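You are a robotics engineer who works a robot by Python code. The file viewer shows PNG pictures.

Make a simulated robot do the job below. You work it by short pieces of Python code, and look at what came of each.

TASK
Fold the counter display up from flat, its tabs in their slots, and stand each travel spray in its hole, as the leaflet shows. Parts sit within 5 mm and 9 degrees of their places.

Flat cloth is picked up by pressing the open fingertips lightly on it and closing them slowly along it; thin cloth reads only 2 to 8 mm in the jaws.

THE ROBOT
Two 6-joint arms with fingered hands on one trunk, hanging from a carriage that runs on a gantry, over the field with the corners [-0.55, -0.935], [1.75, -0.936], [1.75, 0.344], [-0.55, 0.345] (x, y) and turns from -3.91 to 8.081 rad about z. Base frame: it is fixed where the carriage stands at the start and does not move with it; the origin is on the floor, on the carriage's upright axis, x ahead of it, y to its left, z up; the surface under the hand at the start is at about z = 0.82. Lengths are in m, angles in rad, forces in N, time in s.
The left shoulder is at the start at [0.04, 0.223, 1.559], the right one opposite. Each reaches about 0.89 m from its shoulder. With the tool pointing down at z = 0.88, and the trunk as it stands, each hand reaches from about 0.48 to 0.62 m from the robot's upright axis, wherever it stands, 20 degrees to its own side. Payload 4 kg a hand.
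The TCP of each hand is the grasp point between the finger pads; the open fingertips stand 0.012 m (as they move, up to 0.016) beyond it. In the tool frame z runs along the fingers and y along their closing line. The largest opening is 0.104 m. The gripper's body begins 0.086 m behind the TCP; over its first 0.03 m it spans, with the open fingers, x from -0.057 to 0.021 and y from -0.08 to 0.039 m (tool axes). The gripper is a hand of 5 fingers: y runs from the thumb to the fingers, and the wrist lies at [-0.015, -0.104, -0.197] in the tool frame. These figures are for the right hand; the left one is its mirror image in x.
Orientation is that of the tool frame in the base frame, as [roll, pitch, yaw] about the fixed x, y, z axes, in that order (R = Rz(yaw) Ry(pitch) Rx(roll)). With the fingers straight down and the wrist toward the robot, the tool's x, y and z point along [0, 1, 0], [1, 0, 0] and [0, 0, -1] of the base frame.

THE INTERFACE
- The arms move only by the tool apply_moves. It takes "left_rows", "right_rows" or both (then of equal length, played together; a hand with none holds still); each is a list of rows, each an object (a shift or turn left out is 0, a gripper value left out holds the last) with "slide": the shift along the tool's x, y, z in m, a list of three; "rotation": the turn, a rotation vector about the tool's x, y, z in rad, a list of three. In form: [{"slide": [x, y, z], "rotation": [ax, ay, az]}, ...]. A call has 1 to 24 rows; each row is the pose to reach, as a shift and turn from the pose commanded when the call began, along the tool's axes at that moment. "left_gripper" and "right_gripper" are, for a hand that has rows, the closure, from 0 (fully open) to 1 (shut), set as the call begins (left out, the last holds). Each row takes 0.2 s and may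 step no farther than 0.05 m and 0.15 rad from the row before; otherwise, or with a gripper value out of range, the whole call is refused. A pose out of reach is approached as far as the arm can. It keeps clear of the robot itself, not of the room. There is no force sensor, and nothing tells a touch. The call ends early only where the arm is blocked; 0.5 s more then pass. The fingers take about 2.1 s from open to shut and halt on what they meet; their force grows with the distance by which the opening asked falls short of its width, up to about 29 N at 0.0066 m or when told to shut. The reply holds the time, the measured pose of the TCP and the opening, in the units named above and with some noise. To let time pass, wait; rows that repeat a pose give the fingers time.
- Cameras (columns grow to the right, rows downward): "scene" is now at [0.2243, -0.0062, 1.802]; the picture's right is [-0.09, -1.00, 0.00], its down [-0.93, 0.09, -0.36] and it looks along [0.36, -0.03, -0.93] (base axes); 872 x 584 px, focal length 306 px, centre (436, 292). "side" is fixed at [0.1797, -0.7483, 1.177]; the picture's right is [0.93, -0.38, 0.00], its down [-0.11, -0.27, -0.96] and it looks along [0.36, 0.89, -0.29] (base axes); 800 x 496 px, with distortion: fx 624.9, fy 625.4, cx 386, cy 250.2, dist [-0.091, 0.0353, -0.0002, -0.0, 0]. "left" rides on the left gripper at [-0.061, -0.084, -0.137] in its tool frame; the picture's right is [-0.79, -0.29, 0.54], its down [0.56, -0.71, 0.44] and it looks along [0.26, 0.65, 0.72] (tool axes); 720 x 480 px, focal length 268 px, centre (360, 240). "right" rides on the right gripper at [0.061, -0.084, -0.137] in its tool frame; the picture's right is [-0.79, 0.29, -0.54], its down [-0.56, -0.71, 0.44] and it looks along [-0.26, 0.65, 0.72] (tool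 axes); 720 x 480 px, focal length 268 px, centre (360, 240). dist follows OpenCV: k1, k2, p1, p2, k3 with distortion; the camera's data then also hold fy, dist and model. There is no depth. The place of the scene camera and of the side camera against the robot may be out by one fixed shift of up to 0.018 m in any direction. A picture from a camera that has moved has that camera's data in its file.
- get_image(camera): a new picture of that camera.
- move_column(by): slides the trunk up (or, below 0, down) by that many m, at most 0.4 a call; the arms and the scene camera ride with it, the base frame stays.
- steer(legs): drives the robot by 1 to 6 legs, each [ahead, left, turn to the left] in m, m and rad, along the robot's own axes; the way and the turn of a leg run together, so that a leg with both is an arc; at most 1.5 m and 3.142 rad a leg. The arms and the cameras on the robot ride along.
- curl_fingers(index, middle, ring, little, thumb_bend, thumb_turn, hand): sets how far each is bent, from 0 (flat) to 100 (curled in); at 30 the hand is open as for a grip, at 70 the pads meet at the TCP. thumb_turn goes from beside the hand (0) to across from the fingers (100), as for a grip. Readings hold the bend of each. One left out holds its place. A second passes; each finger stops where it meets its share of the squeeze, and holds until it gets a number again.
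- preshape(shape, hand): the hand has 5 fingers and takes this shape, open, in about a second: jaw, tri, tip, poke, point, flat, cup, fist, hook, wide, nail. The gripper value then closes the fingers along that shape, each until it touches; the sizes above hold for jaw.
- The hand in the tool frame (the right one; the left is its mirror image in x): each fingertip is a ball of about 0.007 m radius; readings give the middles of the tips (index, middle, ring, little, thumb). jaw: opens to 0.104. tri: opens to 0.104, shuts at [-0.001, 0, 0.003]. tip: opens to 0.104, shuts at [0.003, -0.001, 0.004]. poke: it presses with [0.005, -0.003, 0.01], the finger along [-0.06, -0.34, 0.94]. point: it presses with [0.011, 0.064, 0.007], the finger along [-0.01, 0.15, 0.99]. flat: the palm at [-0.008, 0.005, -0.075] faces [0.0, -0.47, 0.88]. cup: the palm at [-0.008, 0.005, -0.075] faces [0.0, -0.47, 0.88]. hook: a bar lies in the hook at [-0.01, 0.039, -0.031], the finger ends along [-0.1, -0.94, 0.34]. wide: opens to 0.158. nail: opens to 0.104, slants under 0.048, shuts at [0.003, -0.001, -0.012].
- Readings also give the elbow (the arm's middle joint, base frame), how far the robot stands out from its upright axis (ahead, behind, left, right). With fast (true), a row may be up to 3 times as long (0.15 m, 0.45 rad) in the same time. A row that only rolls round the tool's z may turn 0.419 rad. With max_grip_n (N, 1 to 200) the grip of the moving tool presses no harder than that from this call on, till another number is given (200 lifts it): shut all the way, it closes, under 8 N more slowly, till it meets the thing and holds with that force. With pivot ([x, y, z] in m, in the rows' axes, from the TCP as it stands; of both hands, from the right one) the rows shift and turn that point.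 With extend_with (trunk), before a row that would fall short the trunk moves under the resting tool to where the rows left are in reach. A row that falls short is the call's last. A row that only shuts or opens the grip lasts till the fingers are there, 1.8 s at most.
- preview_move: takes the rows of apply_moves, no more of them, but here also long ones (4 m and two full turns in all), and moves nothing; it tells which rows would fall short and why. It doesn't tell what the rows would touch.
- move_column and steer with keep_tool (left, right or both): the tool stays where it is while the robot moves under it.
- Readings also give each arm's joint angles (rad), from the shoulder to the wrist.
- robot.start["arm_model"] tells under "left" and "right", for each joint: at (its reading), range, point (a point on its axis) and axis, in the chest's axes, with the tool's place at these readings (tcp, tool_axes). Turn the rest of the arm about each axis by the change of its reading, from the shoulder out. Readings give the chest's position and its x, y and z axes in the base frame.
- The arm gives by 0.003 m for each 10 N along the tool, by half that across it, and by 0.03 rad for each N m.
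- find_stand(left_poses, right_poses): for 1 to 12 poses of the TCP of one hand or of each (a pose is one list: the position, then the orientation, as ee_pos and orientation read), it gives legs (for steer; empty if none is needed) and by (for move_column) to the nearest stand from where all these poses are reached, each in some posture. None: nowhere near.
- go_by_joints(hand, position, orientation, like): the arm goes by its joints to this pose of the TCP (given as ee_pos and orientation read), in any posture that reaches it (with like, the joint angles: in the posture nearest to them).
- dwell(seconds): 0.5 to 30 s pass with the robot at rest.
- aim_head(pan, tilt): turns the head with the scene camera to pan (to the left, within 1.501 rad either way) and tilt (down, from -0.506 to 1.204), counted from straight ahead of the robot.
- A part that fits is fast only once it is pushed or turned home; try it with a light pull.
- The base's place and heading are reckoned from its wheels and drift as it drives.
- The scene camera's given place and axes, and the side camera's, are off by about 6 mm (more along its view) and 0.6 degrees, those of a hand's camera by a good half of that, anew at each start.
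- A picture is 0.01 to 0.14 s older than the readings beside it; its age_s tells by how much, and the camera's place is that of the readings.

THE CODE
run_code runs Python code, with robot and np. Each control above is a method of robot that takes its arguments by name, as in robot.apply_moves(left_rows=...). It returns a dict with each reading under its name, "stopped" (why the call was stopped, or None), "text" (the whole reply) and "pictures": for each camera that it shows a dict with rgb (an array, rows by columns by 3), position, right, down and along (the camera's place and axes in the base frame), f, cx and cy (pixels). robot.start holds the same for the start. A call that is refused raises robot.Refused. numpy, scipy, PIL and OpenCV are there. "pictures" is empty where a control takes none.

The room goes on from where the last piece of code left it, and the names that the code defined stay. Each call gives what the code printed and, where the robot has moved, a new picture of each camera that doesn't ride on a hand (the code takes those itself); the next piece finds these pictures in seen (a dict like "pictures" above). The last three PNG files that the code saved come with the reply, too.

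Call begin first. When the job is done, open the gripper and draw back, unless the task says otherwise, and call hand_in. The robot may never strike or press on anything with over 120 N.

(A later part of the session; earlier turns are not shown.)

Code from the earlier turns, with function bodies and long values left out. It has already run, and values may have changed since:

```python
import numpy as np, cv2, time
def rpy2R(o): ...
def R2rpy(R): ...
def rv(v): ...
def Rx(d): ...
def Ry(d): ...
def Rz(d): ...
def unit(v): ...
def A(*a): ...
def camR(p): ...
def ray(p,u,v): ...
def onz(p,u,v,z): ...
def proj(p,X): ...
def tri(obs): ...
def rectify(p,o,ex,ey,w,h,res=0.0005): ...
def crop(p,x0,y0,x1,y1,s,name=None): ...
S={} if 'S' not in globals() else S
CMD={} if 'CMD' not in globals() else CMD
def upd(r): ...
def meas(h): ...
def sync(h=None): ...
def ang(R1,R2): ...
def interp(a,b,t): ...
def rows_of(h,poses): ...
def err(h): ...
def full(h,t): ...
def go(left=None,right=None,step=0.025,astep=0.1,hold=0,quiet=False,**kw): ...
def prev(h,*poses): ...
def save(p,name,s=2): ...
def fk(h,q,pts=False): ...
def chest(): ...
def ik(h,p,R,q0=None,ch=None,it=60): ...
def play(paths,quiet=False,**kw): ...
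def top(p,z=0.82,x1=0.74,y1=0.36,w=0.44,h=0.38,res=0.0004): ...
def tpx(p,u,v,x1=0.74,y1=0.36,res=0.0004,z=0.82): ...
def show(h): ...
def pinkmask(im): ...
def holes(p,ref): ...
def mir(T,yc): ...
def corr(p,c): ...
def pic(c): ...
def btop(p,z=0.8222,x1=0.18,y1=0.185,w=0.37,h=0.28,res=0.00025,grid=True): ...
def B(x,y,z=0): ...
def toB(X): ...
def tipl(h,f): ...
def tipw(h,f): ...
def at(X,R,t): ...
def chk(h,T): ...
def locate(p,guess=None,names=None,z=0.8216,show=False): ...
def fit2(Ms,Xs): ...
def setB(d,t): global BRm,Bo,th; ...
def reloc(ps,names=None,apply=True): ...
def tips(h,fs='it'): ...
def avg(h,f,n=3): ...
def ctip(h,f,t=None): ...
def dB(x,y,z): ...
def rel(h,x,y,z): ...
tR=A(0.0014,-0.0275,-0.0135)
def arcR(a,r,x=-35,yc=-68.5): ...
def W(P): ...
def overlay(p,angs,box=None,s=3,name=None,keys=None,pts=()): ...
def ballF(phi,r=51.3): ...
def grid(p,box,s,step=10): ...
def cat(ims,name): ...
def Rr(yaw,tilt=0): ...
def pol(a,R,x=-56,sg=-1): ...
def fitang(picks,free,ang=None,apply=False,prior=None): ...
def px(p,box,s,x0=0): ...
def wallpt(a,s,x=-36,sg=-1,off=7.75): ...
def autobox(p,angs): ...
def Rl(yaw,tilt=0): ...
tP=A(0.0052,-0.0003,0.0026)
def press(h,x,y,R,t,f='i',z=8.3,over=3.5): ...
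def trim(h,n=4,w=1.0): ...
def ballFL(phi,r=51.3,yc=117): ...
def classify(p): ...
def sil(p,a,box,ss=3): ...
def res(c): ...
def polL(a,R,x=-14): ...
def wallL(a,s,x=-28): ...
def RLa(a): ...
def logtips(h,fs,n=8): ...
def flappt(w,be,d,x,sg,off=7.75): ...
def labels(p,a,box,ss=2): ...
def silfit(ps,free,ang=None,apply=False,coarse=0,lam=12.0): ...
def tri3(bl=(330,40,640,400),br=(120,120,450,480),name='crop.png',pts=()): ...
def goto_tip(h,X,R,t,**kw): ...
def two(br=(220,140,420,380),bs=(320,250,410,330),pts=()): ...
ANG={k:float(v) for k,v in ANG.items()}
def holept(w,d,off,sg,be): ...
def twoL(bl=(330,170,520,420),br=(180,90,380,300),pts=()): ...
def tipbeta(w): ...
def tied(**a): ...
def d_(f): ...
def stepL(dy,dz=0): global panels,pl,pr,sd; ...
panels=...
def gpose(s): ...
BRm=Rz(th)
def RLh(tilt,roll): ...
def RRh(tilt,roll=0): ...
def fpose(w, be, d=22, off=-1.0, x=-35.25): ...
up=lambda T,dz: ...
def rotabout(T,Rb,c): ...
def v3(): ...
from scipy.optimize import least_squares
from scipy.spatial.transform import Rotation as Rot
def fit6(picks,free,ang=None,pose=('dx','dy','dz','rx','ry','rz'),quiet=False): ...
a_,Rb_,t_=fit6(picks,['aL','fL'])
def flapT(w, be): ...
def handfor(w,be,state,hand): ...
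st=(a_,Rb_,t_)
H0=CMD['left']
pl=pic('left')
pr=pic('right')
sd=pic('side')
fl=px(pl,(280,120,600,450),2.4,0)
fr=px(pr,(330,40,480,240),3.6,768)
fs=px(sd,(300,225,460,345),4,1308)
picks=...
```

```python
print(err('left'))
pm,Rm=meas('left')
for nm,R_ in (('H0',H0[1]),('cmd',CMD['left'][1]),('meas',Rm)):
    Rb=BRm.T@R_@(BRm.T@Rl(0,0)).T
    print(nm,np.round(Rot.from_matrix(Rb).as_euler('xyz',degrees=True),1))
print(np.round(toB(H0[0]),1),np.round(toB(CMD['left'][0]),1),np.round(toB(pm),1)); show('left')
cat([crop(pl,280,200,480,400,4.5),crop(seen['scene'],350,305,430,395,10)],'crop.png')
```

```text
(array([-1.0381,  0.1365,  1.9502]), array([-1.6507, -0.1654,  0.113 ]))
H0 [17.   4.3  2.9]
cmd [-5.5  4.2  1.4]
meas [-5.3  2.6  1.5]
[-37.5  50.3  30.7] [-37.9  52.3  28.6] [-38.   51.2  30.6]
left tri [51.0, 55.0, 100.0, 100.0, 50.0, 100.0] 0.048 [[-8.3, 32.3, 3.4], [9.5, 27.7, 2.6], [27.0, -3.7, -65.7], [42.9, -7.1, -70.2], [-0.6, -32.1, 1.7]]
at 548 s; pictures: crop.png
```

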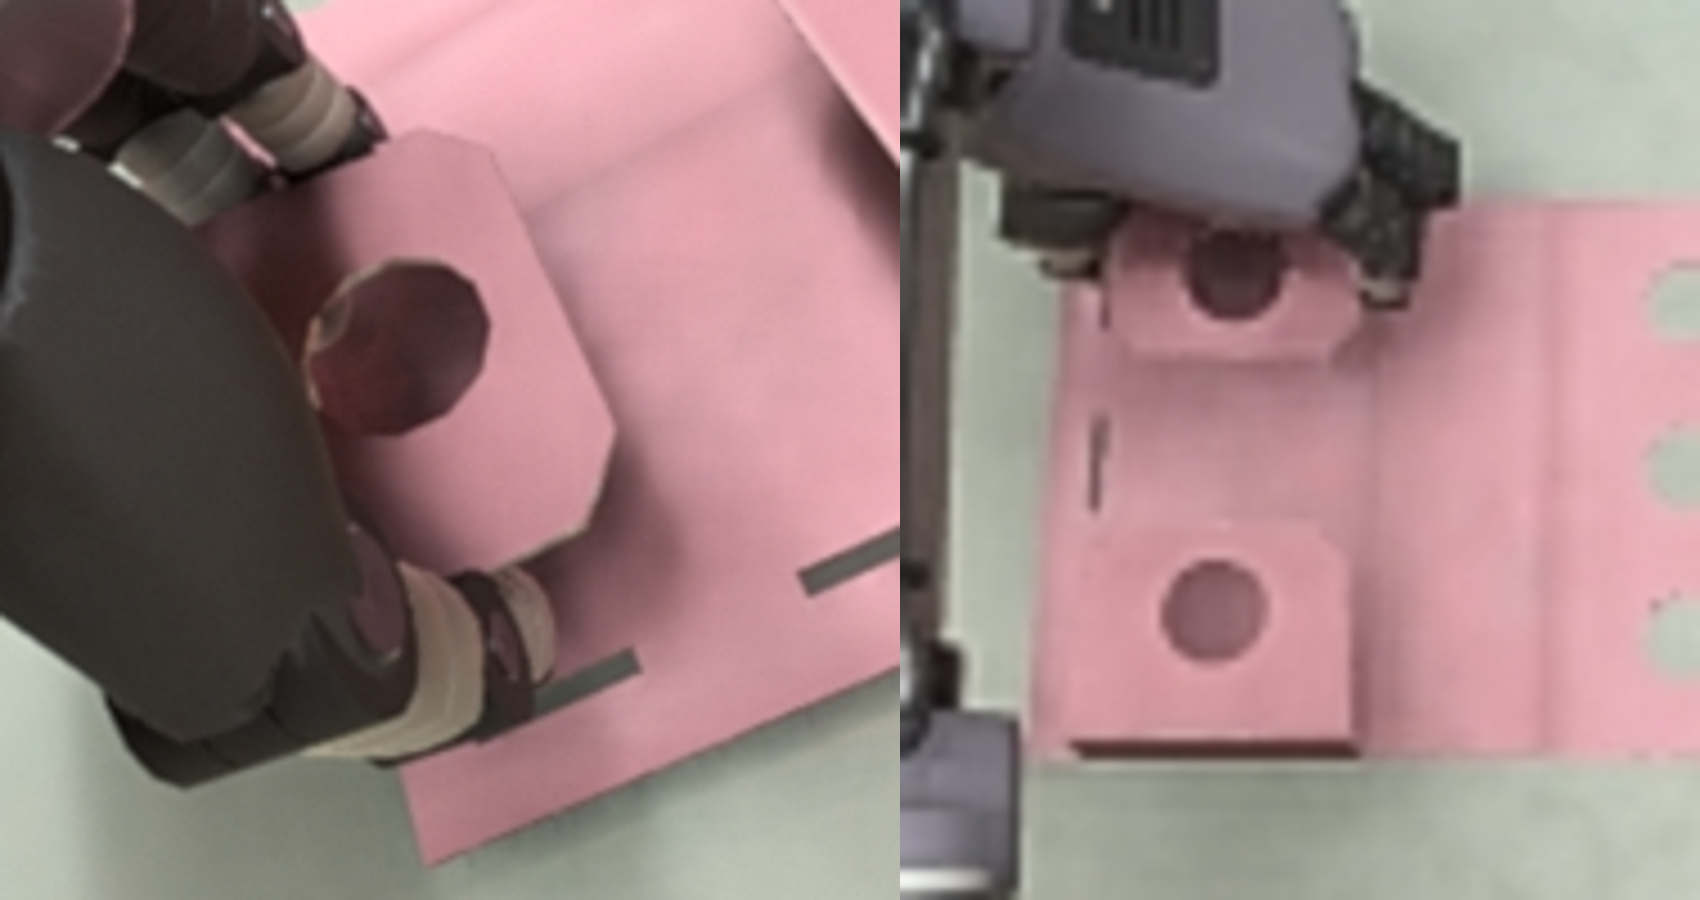

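```python
def nudge(dy,dz,roll,piv):
    T=rotabout(CMD['left'],Rx(roll),B(*piv)); return (T[0]+dB(0,dy,dz),T[1])
T=nudge(7,12,-11,(-35,41,48))
print(prev('left',T))
go(left=T,step=0.003,astep=0.04,hold=2,quiet=True); print(err('left')); show('left')
pl=pic('left');pr=pic('right');sd=pic('side')
ANG['aL']=84;ANG['fL']=84
def v3(): cat([crop(pl,280,120,600,450,2.4),crop(pr,330,40,480,240,3.6),crop(sd,300,225,460,345,4)],'crop.png')
v3()
```

```text
every row is in reach
left fingertips at the last pose, as now bent (base frame): [[0.549, 0.132, 0.858], [0.566, 0.136, 0.854], [0.604, 0.162, 0.916], [0.621, 0.164, 0.917], [0.561, 0.196, 0.861]]
(array([ 0.7687, -0.5445,  2.9432]), array([-1.6047, -0.1593,  0.1871]))
left tri [51.0, 55.0, 100.0, 100.0, 50.0, 100.0] 0.0479 [[-8.3, 32.3, 3.4], [9.5, 27.7, 2.6], [27.0, -3.7, -65.7], [42.9, -7.1, -70.2], [-0.6, -32.1, 1.7]]
at 550 s; pictures: scene, side, crop.png
```

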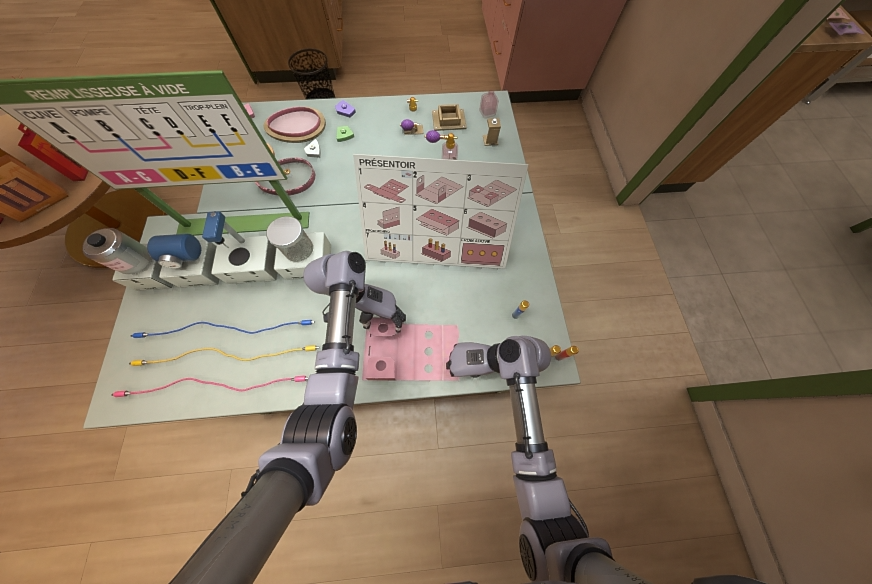

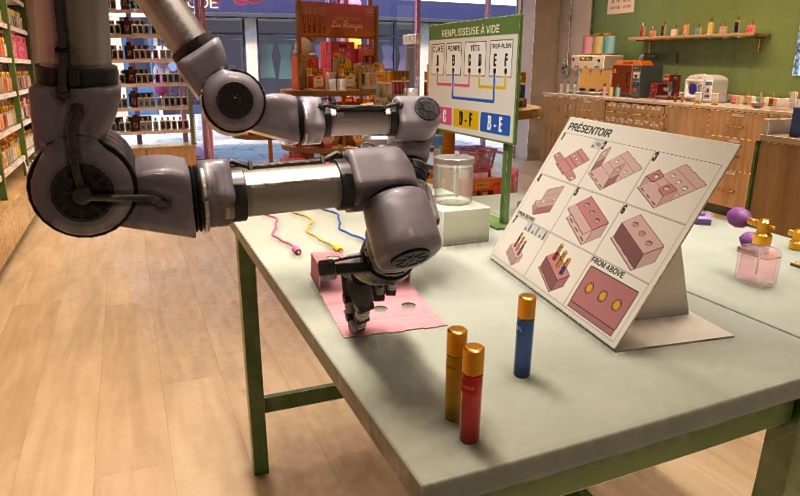

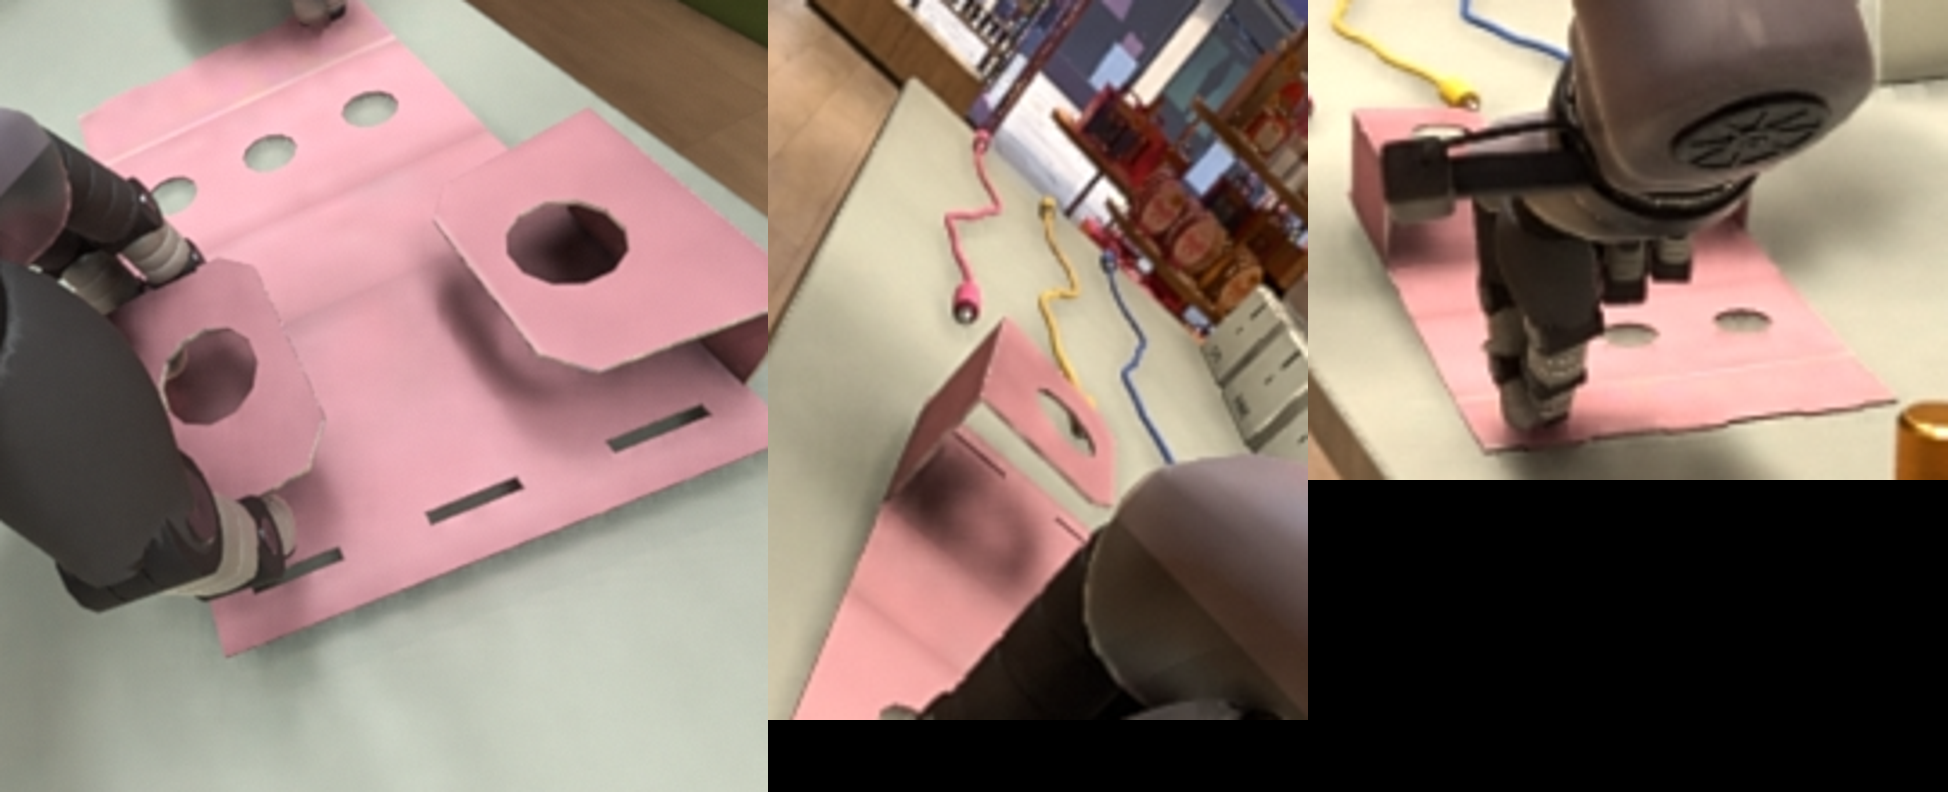

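```python
fl=px(pl,(280,120,600,450),2.4,0); fr=px(pr,(330,40,480,240),3.6,768); fs=px(sd,(300,225,460,345),4,1308)
picks=[fl('base',3,226,657),fl('s1',0,425,511),fl('s1',3,432,525),fl('s1',1,516,477),fl('s1',2,524,490),fl('s2',0,606,440),fl('s2',3,615,453),fl('s2',1,701,403),fl('s2',2,712,415),
 fl('flapR',0,588,107),fl('flapR',3,538,353),fl('flapR',4,601,371),fl('fhR',None,567,242),fl('flapR',2,433,220),fl('wallR',3,745,381),
 fl('flapL',1,217,256),fl('flapL',2,255,263),fl('flapL',3,325,422),fl('flapL',4,313,472),fl('fhL',None,211,376),
 fr('wallR',2,1004,317),fr('wallR',0,886,499),fr('wallR',1,980,397),fs('wallR',2,1354,111)]
st3=fit6(picks,['aL','fL'])
```

```text
{'aL': 81.7, 'fL': 86.1, 'dx': -1.2, 'dy': 1.7, 'dz': 9.4, 'rx': 0.4, 'ry': 1.7, 'rz': -0.9} res [ 1.8  0.4 -0.3 -0.1  0.2  0.5  1.5 -1.7  2.2 -0.9 -1.7  0.1 -0.8  0.7 -0.2 -0.8  0.6  0.   1.8  0.9  0.2  0.7 -0.7 -0.3 -0.   0.3  0.3 -0.9 -1.6  1.3  0.6
  0.7  0.1  0.4  1.1 -2.1 -1.9 -1.  -0.8  0.4  0.4  0.5  1.   1.   1.2 -1.  -0.9 -0.7]
at 550 s; pictures: none, as the robot has not moved
```

```python
T=nudge(4.5,7.5,-10,(-35,48,59))
print(prev('left',T))
go(left=T,step=0.003,astep=0.04,hold=2,quiet=True); print(err('left')); show('left')
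pl=pic('left');pr=pic('right');sd=pic('side')
v3()
```

```text
every row is in reach
left fingertips at the last pose, as now bent (base frame): [[0.549, 0.133, 0.866], [0.566, 0.136, 0.86], [0.613, 0.162, 0.914], [0.63, 0.163, 0.912], [0.562, 0.196, 0.868]]
(array([-0.5194,  1.9184,  2.9154]), array([-1.3578, -0.0791,  0.0849]))
left tri [51.0, 56.0, 100.0, 100.0, 51.0, 100.0] 0.0477 [[-8.3, 32.3, 3.4], [10.2, 26.8, 3.3], [27.0, -3.7, -65.7], [42.9, -7.1, -70.2], [0.8, -33.1, 3.3]]
at 552 s; pictures: scene, side, crop.png
```

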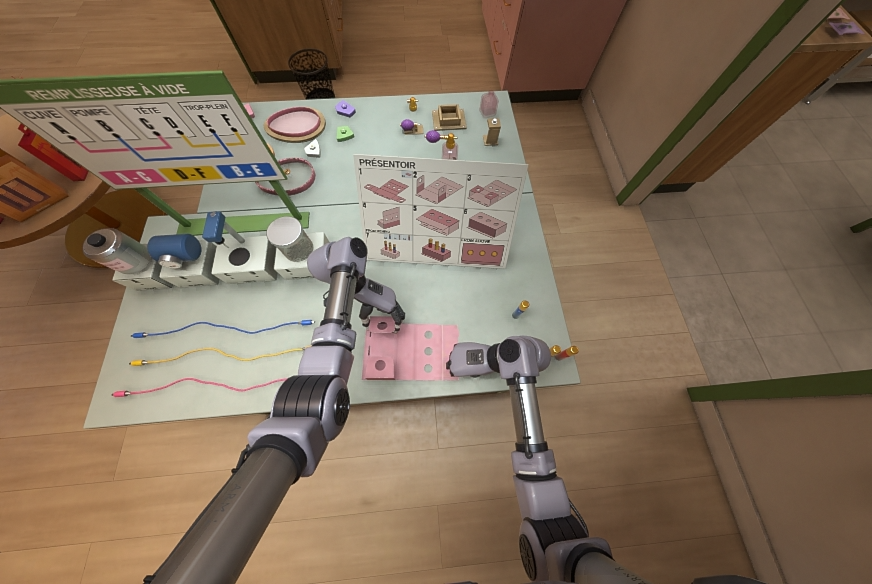

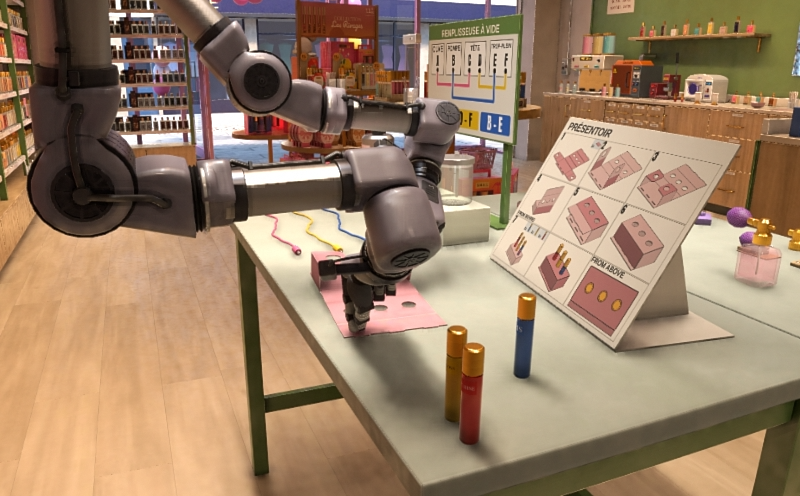

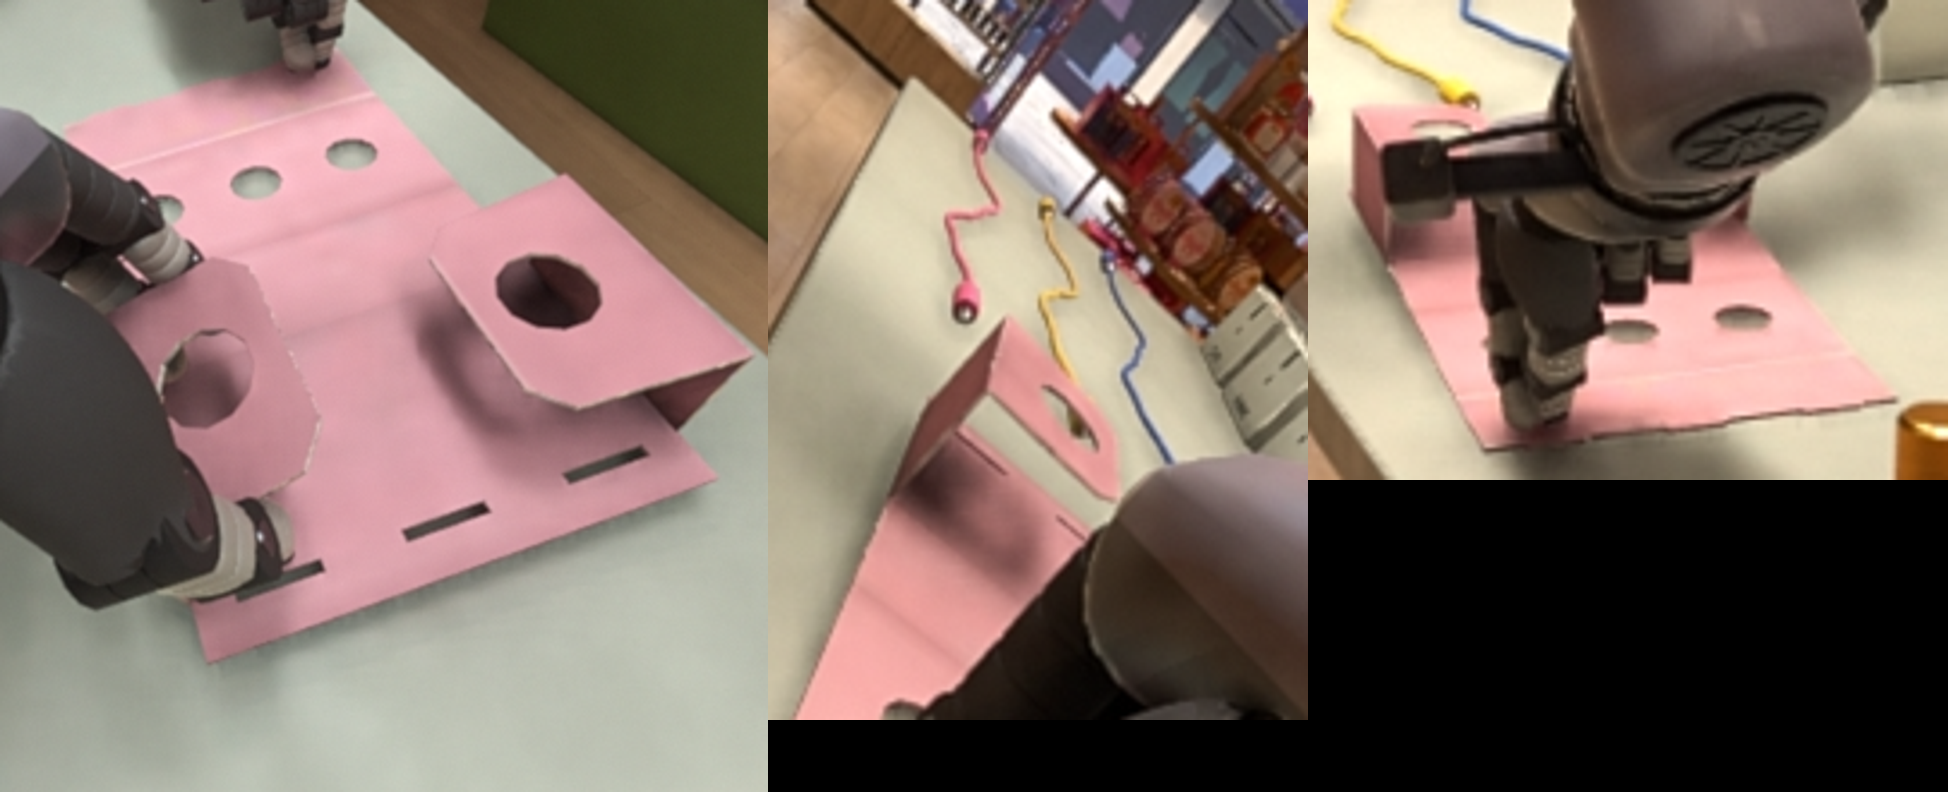

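```python
fl=px(pl,(280,120,600,450),2.4,0); fr=px(pr,(330,40,480,240),3.6,768); fs=px(sd,(300,225,460,345),4,1308)
picks=[fl('base',3,208,663),fl('base',2,717,479),fl('s1',0,401,529),fl('s1',3,407,543),fl('s1',1,484,500),fl('s1',2,491,513),fl('s2',0,563,471),fl('s2',3,571,484),fl('s2',1,641,444),fl('s2',2,651,455),
 fl('flapR',0,565,174),fl('flapR',5,751,356),fl('flapR',3,524,389),fl('flapR',4,577,408),fl('fhR',None,549,291),fl('flapR',2,429,259),fl('wallR',3,679,429),
 fl('flapL',1,211,256),fl('flapL',2,249,265),fl('flapL',3,320,419),fl('flapL',4,306,471),fl('fhL',None,206,378),
 fr('wallR',2,1006,314),fr('wallR',0,890,494),fr('wallR',1,985,391),fs('wallR',2,1355,107)]
st4=fit6(picks,['aL','fL'])
```

```text
{'aL': 79.5, 'fL': 75.8, 'dx': -2.3, 'dy': 2.0, 'dz': 9.4, 'rx': -0.2, 'ry': 1.0, 'rz': -1.4} res [ 1.9  0.2  0.   0.2 -0.2 -0.2  0.3  0.1  1.2 -0.9  1.8 -0.5 -1.7  0.5 -1.2  0.7  0.3 -0.6  0.5  0.2  1.3  0.9  0.3  0.3 -0.2 -0.  -0.3 -0.6 -0.7  0.1  0.
 -0.8 -1.7  0.4  0.7  0.9 -0.  -0.6  0.6 -0.6 -1.2 -0.1 -0.2  0.4  0.6  1.4  0.5  1.2  1.  -0.6 -0.7 -0.1]
at 552 s; pictures: none, as the robot has not moved
```

```python
T=nudge(-11.6,-22.5,24.7,(-35,52,66))
go(left=T,step=0.004,astep=0.05,hold=1,quiet=True)
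go(left=T,hold=7,quiet=True,left_gripper=0.05,max_grip_n=14)
show('left')
go(left=up(T,0.075),right=rel('right',0,0,10),step=0.01,quiet=True)
go(right=(B(170,-40,190),RRh(-13)),left=(B(-70,30,110),RLh(-10,0)),quiet=True,hold=1)
pl=pic('left');pr=pic('right');sd=pic('side')
ANG['aL']=91;ANG['fL']=89
r_=silfit([pl,pr],['dx','dy','dth'],apply=True,coarse=1)
cat([overlay(pl,ANG,box=(330,150,600,420),s=2.6),overlay(pr,ANG,box=(280,170,420,310),s=4),overlay(sd,ANG,box=(300,240,420,310),s=6)],'crop.png')
```

```text
left tri [33.0, 32.0, 95.0, 96.0, 33.0, 98.0] 0.0965 [[-10.6, 53.2, 3.9], [10.5, 56.3, 4.5], [26.0, -7.4, -56.4], [41.9, -10.1, -62.2], [-0.4, -57.6, 2.6]]
['left', 'right'] {'dx': -3.5, 'dy': 3.2, 'dth': -0.9}
at 561 s; pictures: scene, side, crop.png
```

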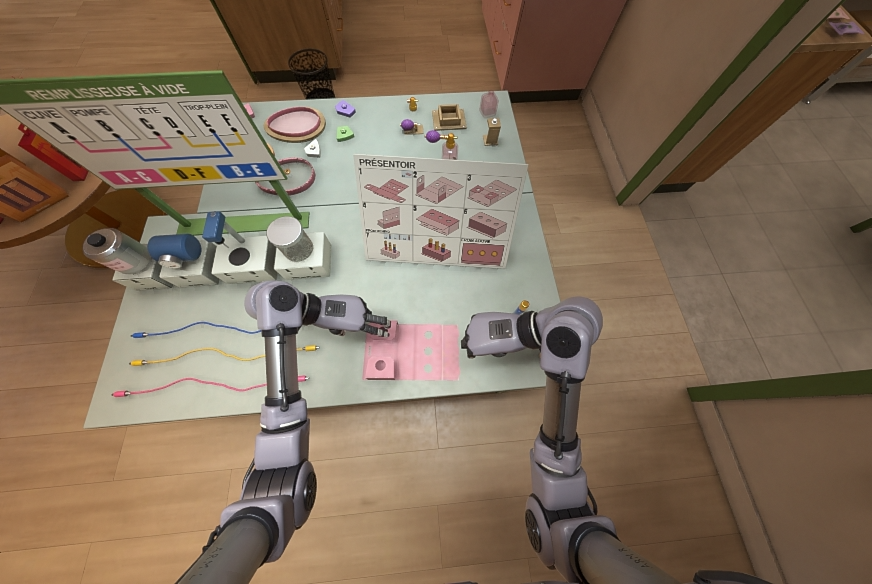

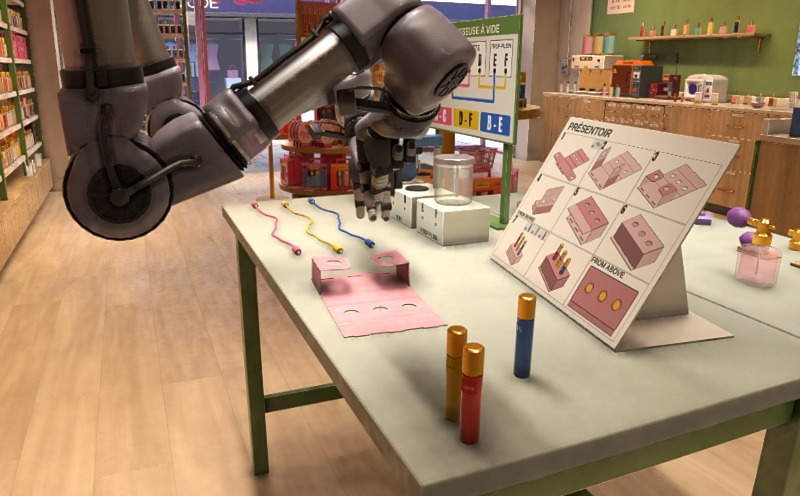

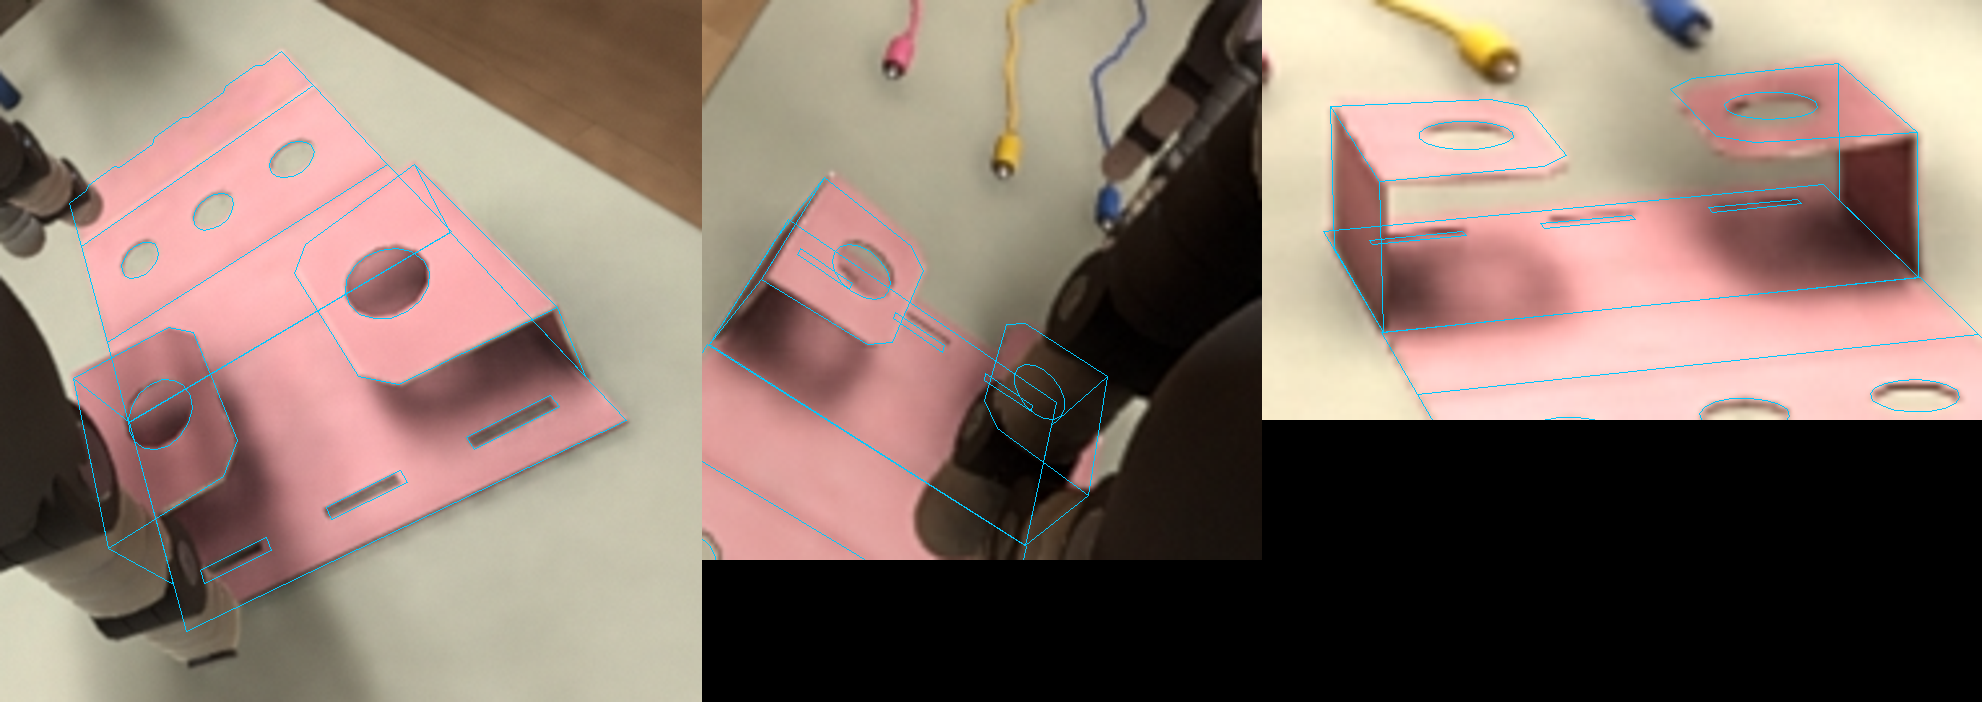

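```python
ANG['aL']=90.5;ANG['fL']=92
upd(robot.preshape(shape='point',hand='left')); upd(robot.preshape(shape='nail',hand='right'))
show('left')
tPt=tipl('left','i'); RH=RLh(-3,0); RN=RRh(-8)
go(left=at(B(-48,0,90),RH,tPt),right=at(B(180,0,110),RN,tR),quiet=True,right_gripper=0.6,hold=2)
r=robot.steer(legs=[[-0.11,0.105,0]],keep_tool='both'); upd(r); sync(); print(r['stopped'],chest()[0])
print(prev('left',at(B(-48,0,5),RH,tPt))); print(chk('left',at(B(-48,0,5),RH,tPt)))
print(prev('right',at(B(180,0,5),RN,tR),at(B(100,0,130),RRh(-25),tR),at(B(0,0,110),RRh(-30),tP),at(B(-42,0,98),RRh(-30),tP),at(B(-58,0,54),RRh(-30),tP)))
show('left');show('right')
```

```text
left point [29.0, 100.0, 100.0, 100.0, 98.0, 88.0] 0.0002 [[-11.1, 58.3, 2.5], [10.4, -6.5, -56.2], [26.1, -10.3, -62.4], [42.1, -10.0, -66.8], [-16.7, 31.2, -26.5]]
None [0.0046 0.1629 1.4133]
every row is in reach
left fingertips at the last pose, as now bent (base frame): [[0.51, 0.178, 0.825], [0.537, 0.245, 0.881], [0.553, 0.247, 0.887], [0.569, 0.247, 0.891], [0.506, 0.209, 0.853]]
left q=[ 0.59 -0.15  0.    0.77  0.58 -1.41 -1.69] e=0.0001 elbow=[0.26 0.34 1.15] wrist=[0.55 0.35 1.02]
every row is in reach
right fingertips at the last pose, as now bent (base frame): [[0.509, 0.206, 0.902], [0.523, 0.16, 0.917], [0.538, 0.152, 0.922], [0.554, 0.146, 0.927], [0.513, 0.157, 0.875]]
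left point [29.0, 100.0, 100.0, 100.0, 98.0, 88.0] 0.0002 [[-11.1, 58.3, 2.5], [10.4, -6.5, -56.2], [26.1, -10.3, -62.4], [42.1, -10.0, -66.8], [-17.0, 30.3, -26.9]]
right nail [63.0, 93.0, 95.0, 96.0, 41.0, 100.0] 0.0419 [[8.2, 26.7, -13.0], [-10.0, -4.1, -46.6], [-25.1, -6.8, -55.0], [-42.3, -8.6, -61.9], [-0.8, -28.7, -13.0]]
at 570 s; pictures: scene, side
```

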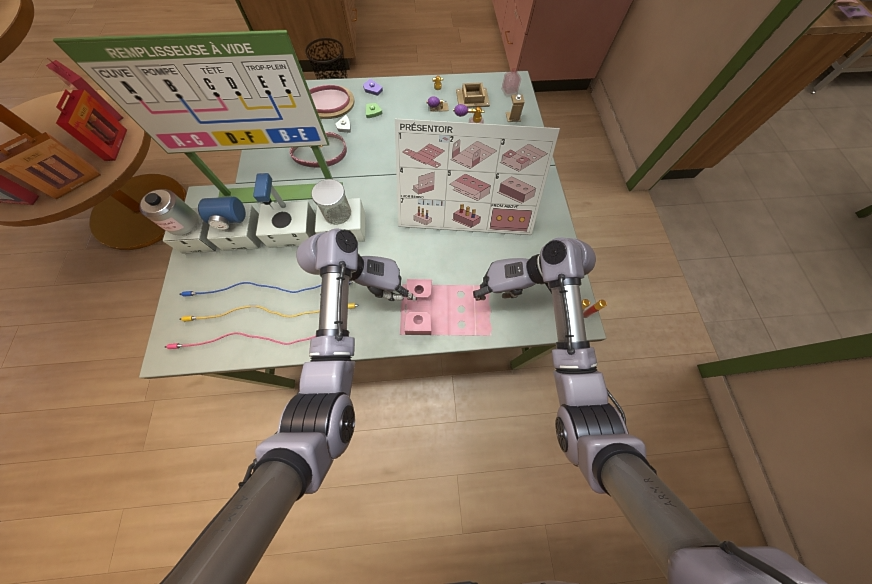

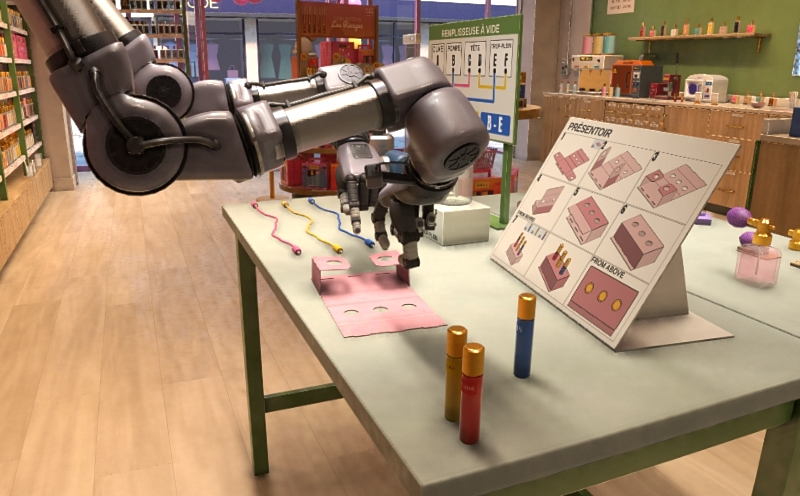

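```python
pl=pic('left');pr=pic('right')
r_=silfit([pl,pr],['dx','dy','dth'],apply=True)
RH=RLh(-3,0); RN=RRh(-8)
go(left=at(B(-48,-4,50),RH,tPt),right=at(B(182,0,60),RN,tR),quiet=True)
go(left=at(B(-48,-4,20),RH,tPt),step=0.008,hold=2,quiet=True)
pl=pic('left');pr=pic('right');sd=pic('side')
def v3(): cat([overlay(pl,ANG,box=(250,60,600,420),s=2.0),overlay(pr,ANG,box=(250,60,450,280),s=3.2),overlay(sd,ANG,box=(295,190,415,320),s=5)],'crop.png')
v3()
```

```text
['left', 'right'] {'dx': 0.5, 'dy': -0.2, 'dth': -0.4}
at 572 s; pictures: scene, side, crop.png
```

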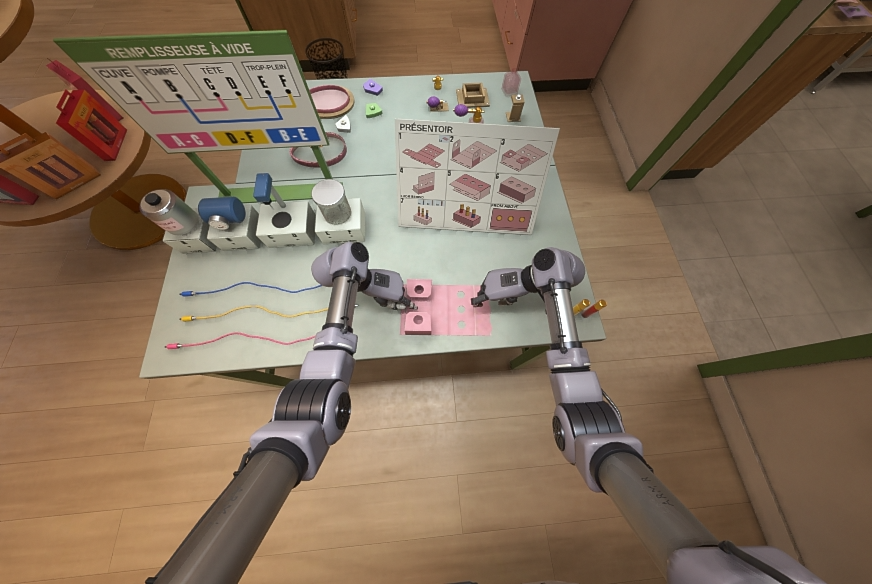

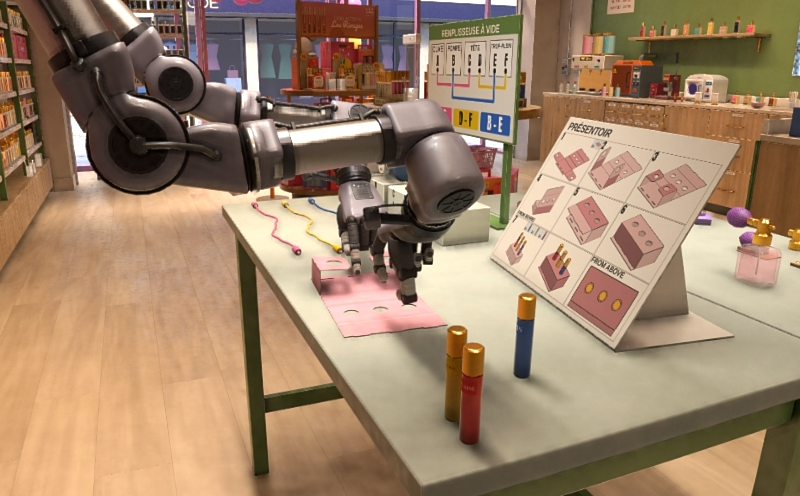

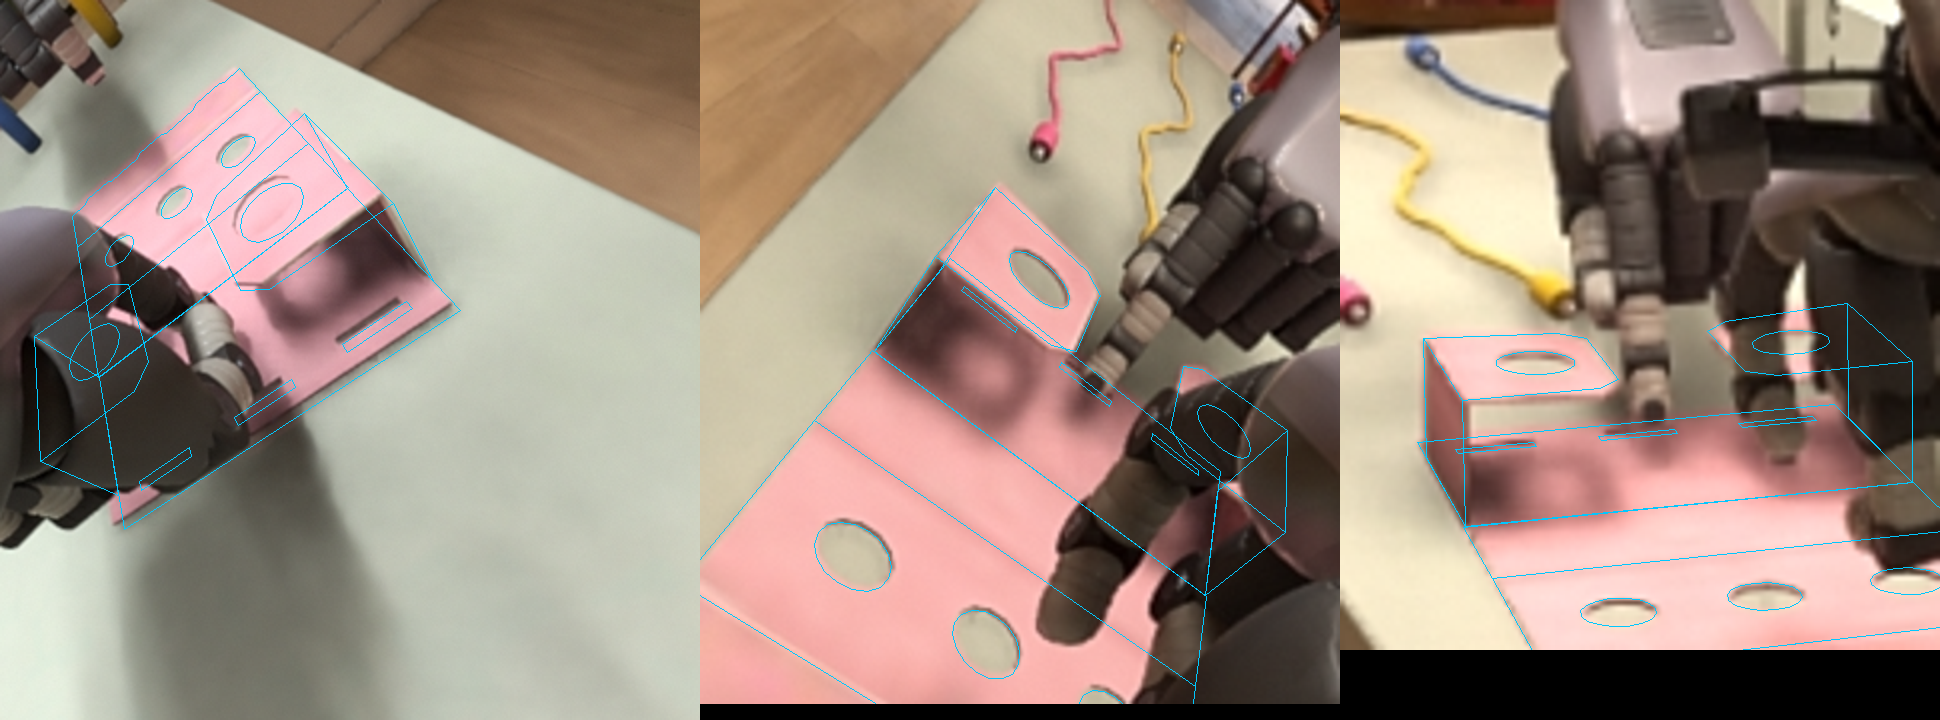

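```python
for z in (11,8,6,4.5):
    go(left=at(B(-48,-3,z),RH,tPt),step=0.003,hold=1,quiet=True)
    print(z,np.round(avg('left','i'),1),np.round(tipl('left','i')*1000,1),S['left_bend'][0],np.round(err('left')[0],1))
pl=pic('left');pr=pic('right');sd=pic('side')
r_=silfit([pl,pr],['dx','dy','dth'],apply=True)
v3()
```

```text
11 [[-47.3  -1.3  10.6]
 [  1.6  -0.8  -0.4]] [-11.1  58.3   2.5] 29.0 [ 1.6 -0.8 -0.4]
8 [[-45.5  -0.4   8.4]
 [  2.   -2.3  -0.4]] [-10.7  58.7   1.7] 29.0 [ 2.  -2.3 -0.4]
6 [[-41.5  -2.1   9.3]
 [  0.9  -1.1  -0.8]] [-11.2  64.   -1.3] 28.0 [ 0.9 -1.1 -0.8]
4.5 [[-43.8  -2.8   7.5]
 [  0.1   0.1   0.2]] [-11.   62.7  -0.1] 28.0 [0.1 0.1 0.2]
['left', 'right'] {'dx': 0.5, 'dy': -0.8, 'dth': 0.4}
at 575 s; pictures: scene, side, crop.png
```

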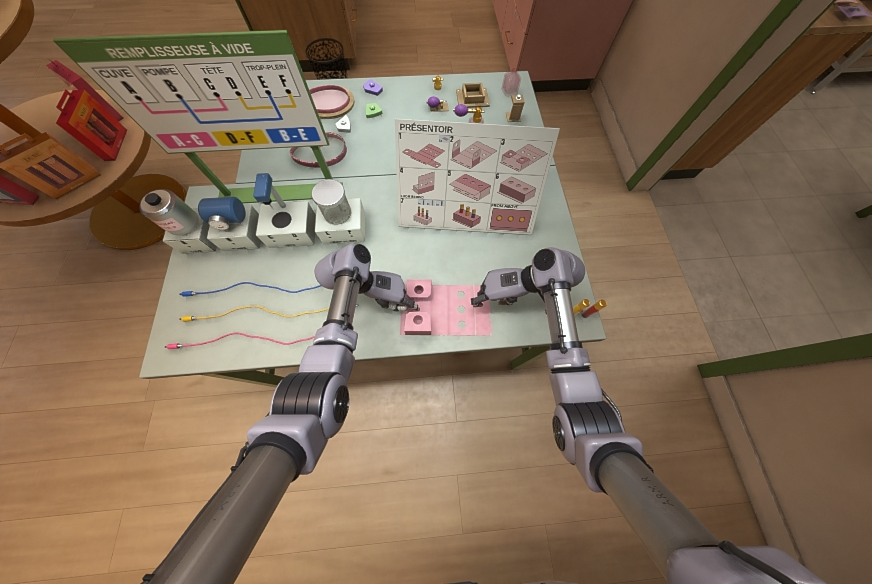

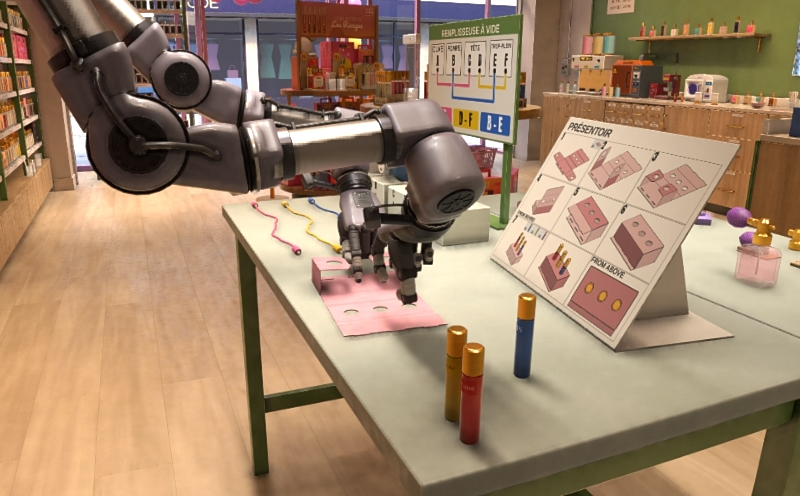

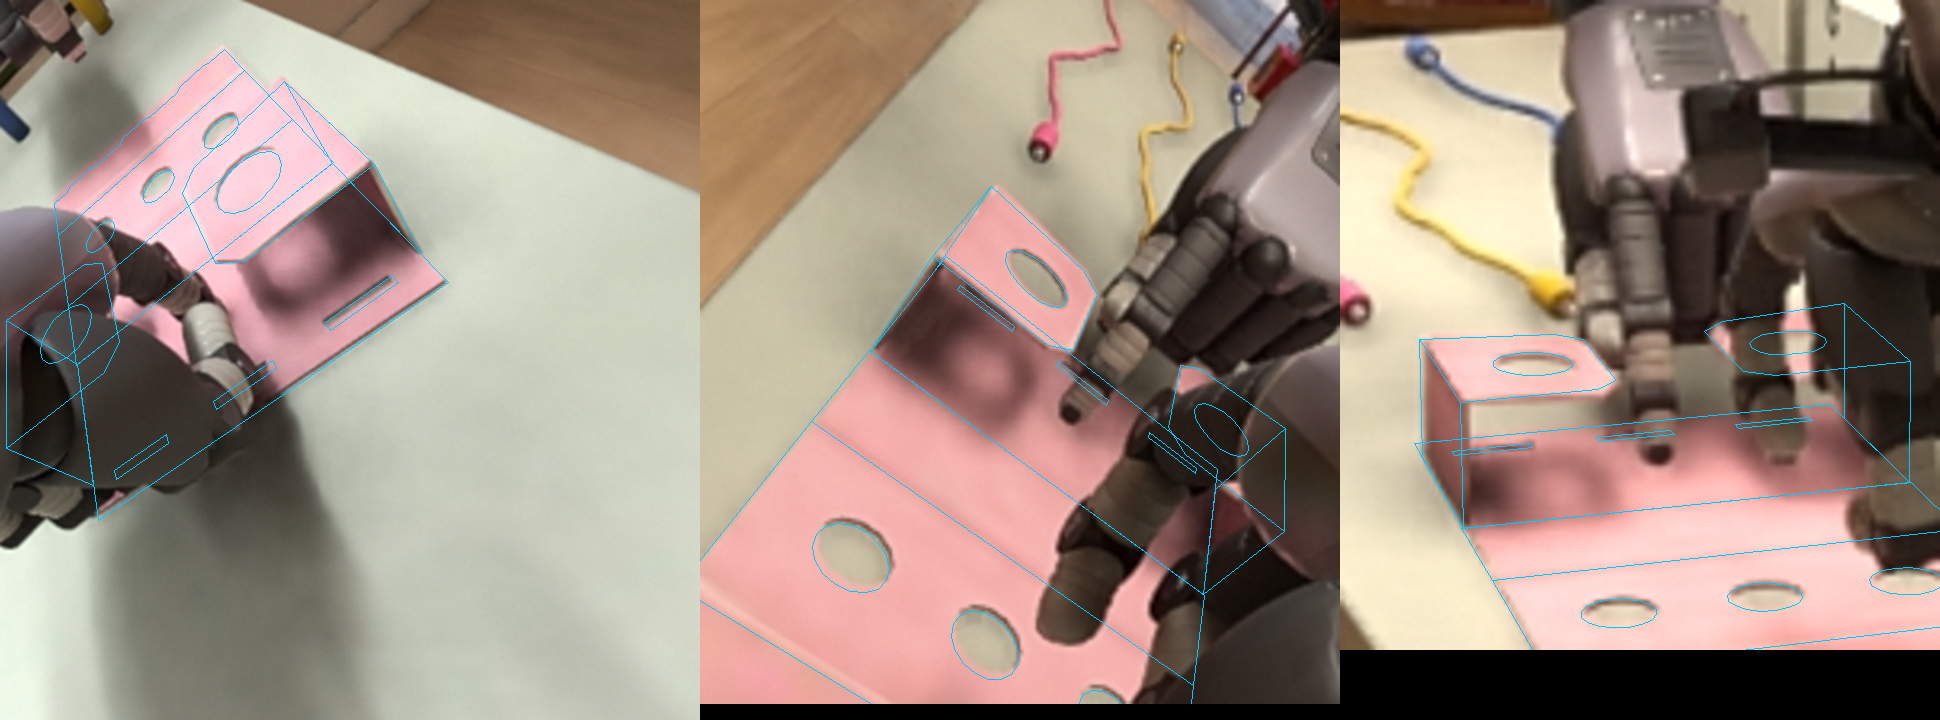

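```python
tN=np.mean([ (upd(robot.dwell(seconds=0.5)),tipl('right','t'))[1] for _ in range(2)],0); print(tN,tR)
RN=RRh(-8)
go(right=at(B(179,0,16),RN,tR),step=0.012,hold=1,quiet=True)
print(np.round(avg('right','t'),1))
go(right=at(B(179,0,5.3),RN,tR),step=0.003,hold=1,quiet=True)
print(np.round(avg('right','t'),1))
P=[(176,5.3),(174,5.3),(172,5.3),(170.5,5.3),(169,5.3),(168.5,6.5),(168,8.5),(167.3,11),(166.5,14),(165.5,17),(164.5,20),(164.5,20),(164.5,20)]
play({'right':[at(B(x,0,z),RN,tR) for x,z in P]},quiet=True)
print(np.round(avg('right','t'),1),np.round(toB(tipw('left','i')),1))
pl=pic('left');pr=pic('right');sd=pic('side')
def v3(): cat([overlay(pl,ANG,box=(230,40,500,340),s=2.4),overlay(pr,ANG,box=(200,60,480,420),s=2.0),overlay(sd,ANG,box=(295,220,465,350),s=4.4)],'crop.png')
v3()
```

```text
[-0.0008 -0.0287 -0.013 ] [ 0.0014 -0.0275 -0.0135]
[[180.2   2.3  17.1]
 [  0.   -0.1   1.7]]
[[180.4   1.3   7.7]
 [ -1.   -0.2   3. ]]
[[165.1   1.3  20.6]
 [ -0.9   0.6   1.2]] [-44.4  -0.3   7.1]
at 581 s; pictures: scene, side, crop.png
```

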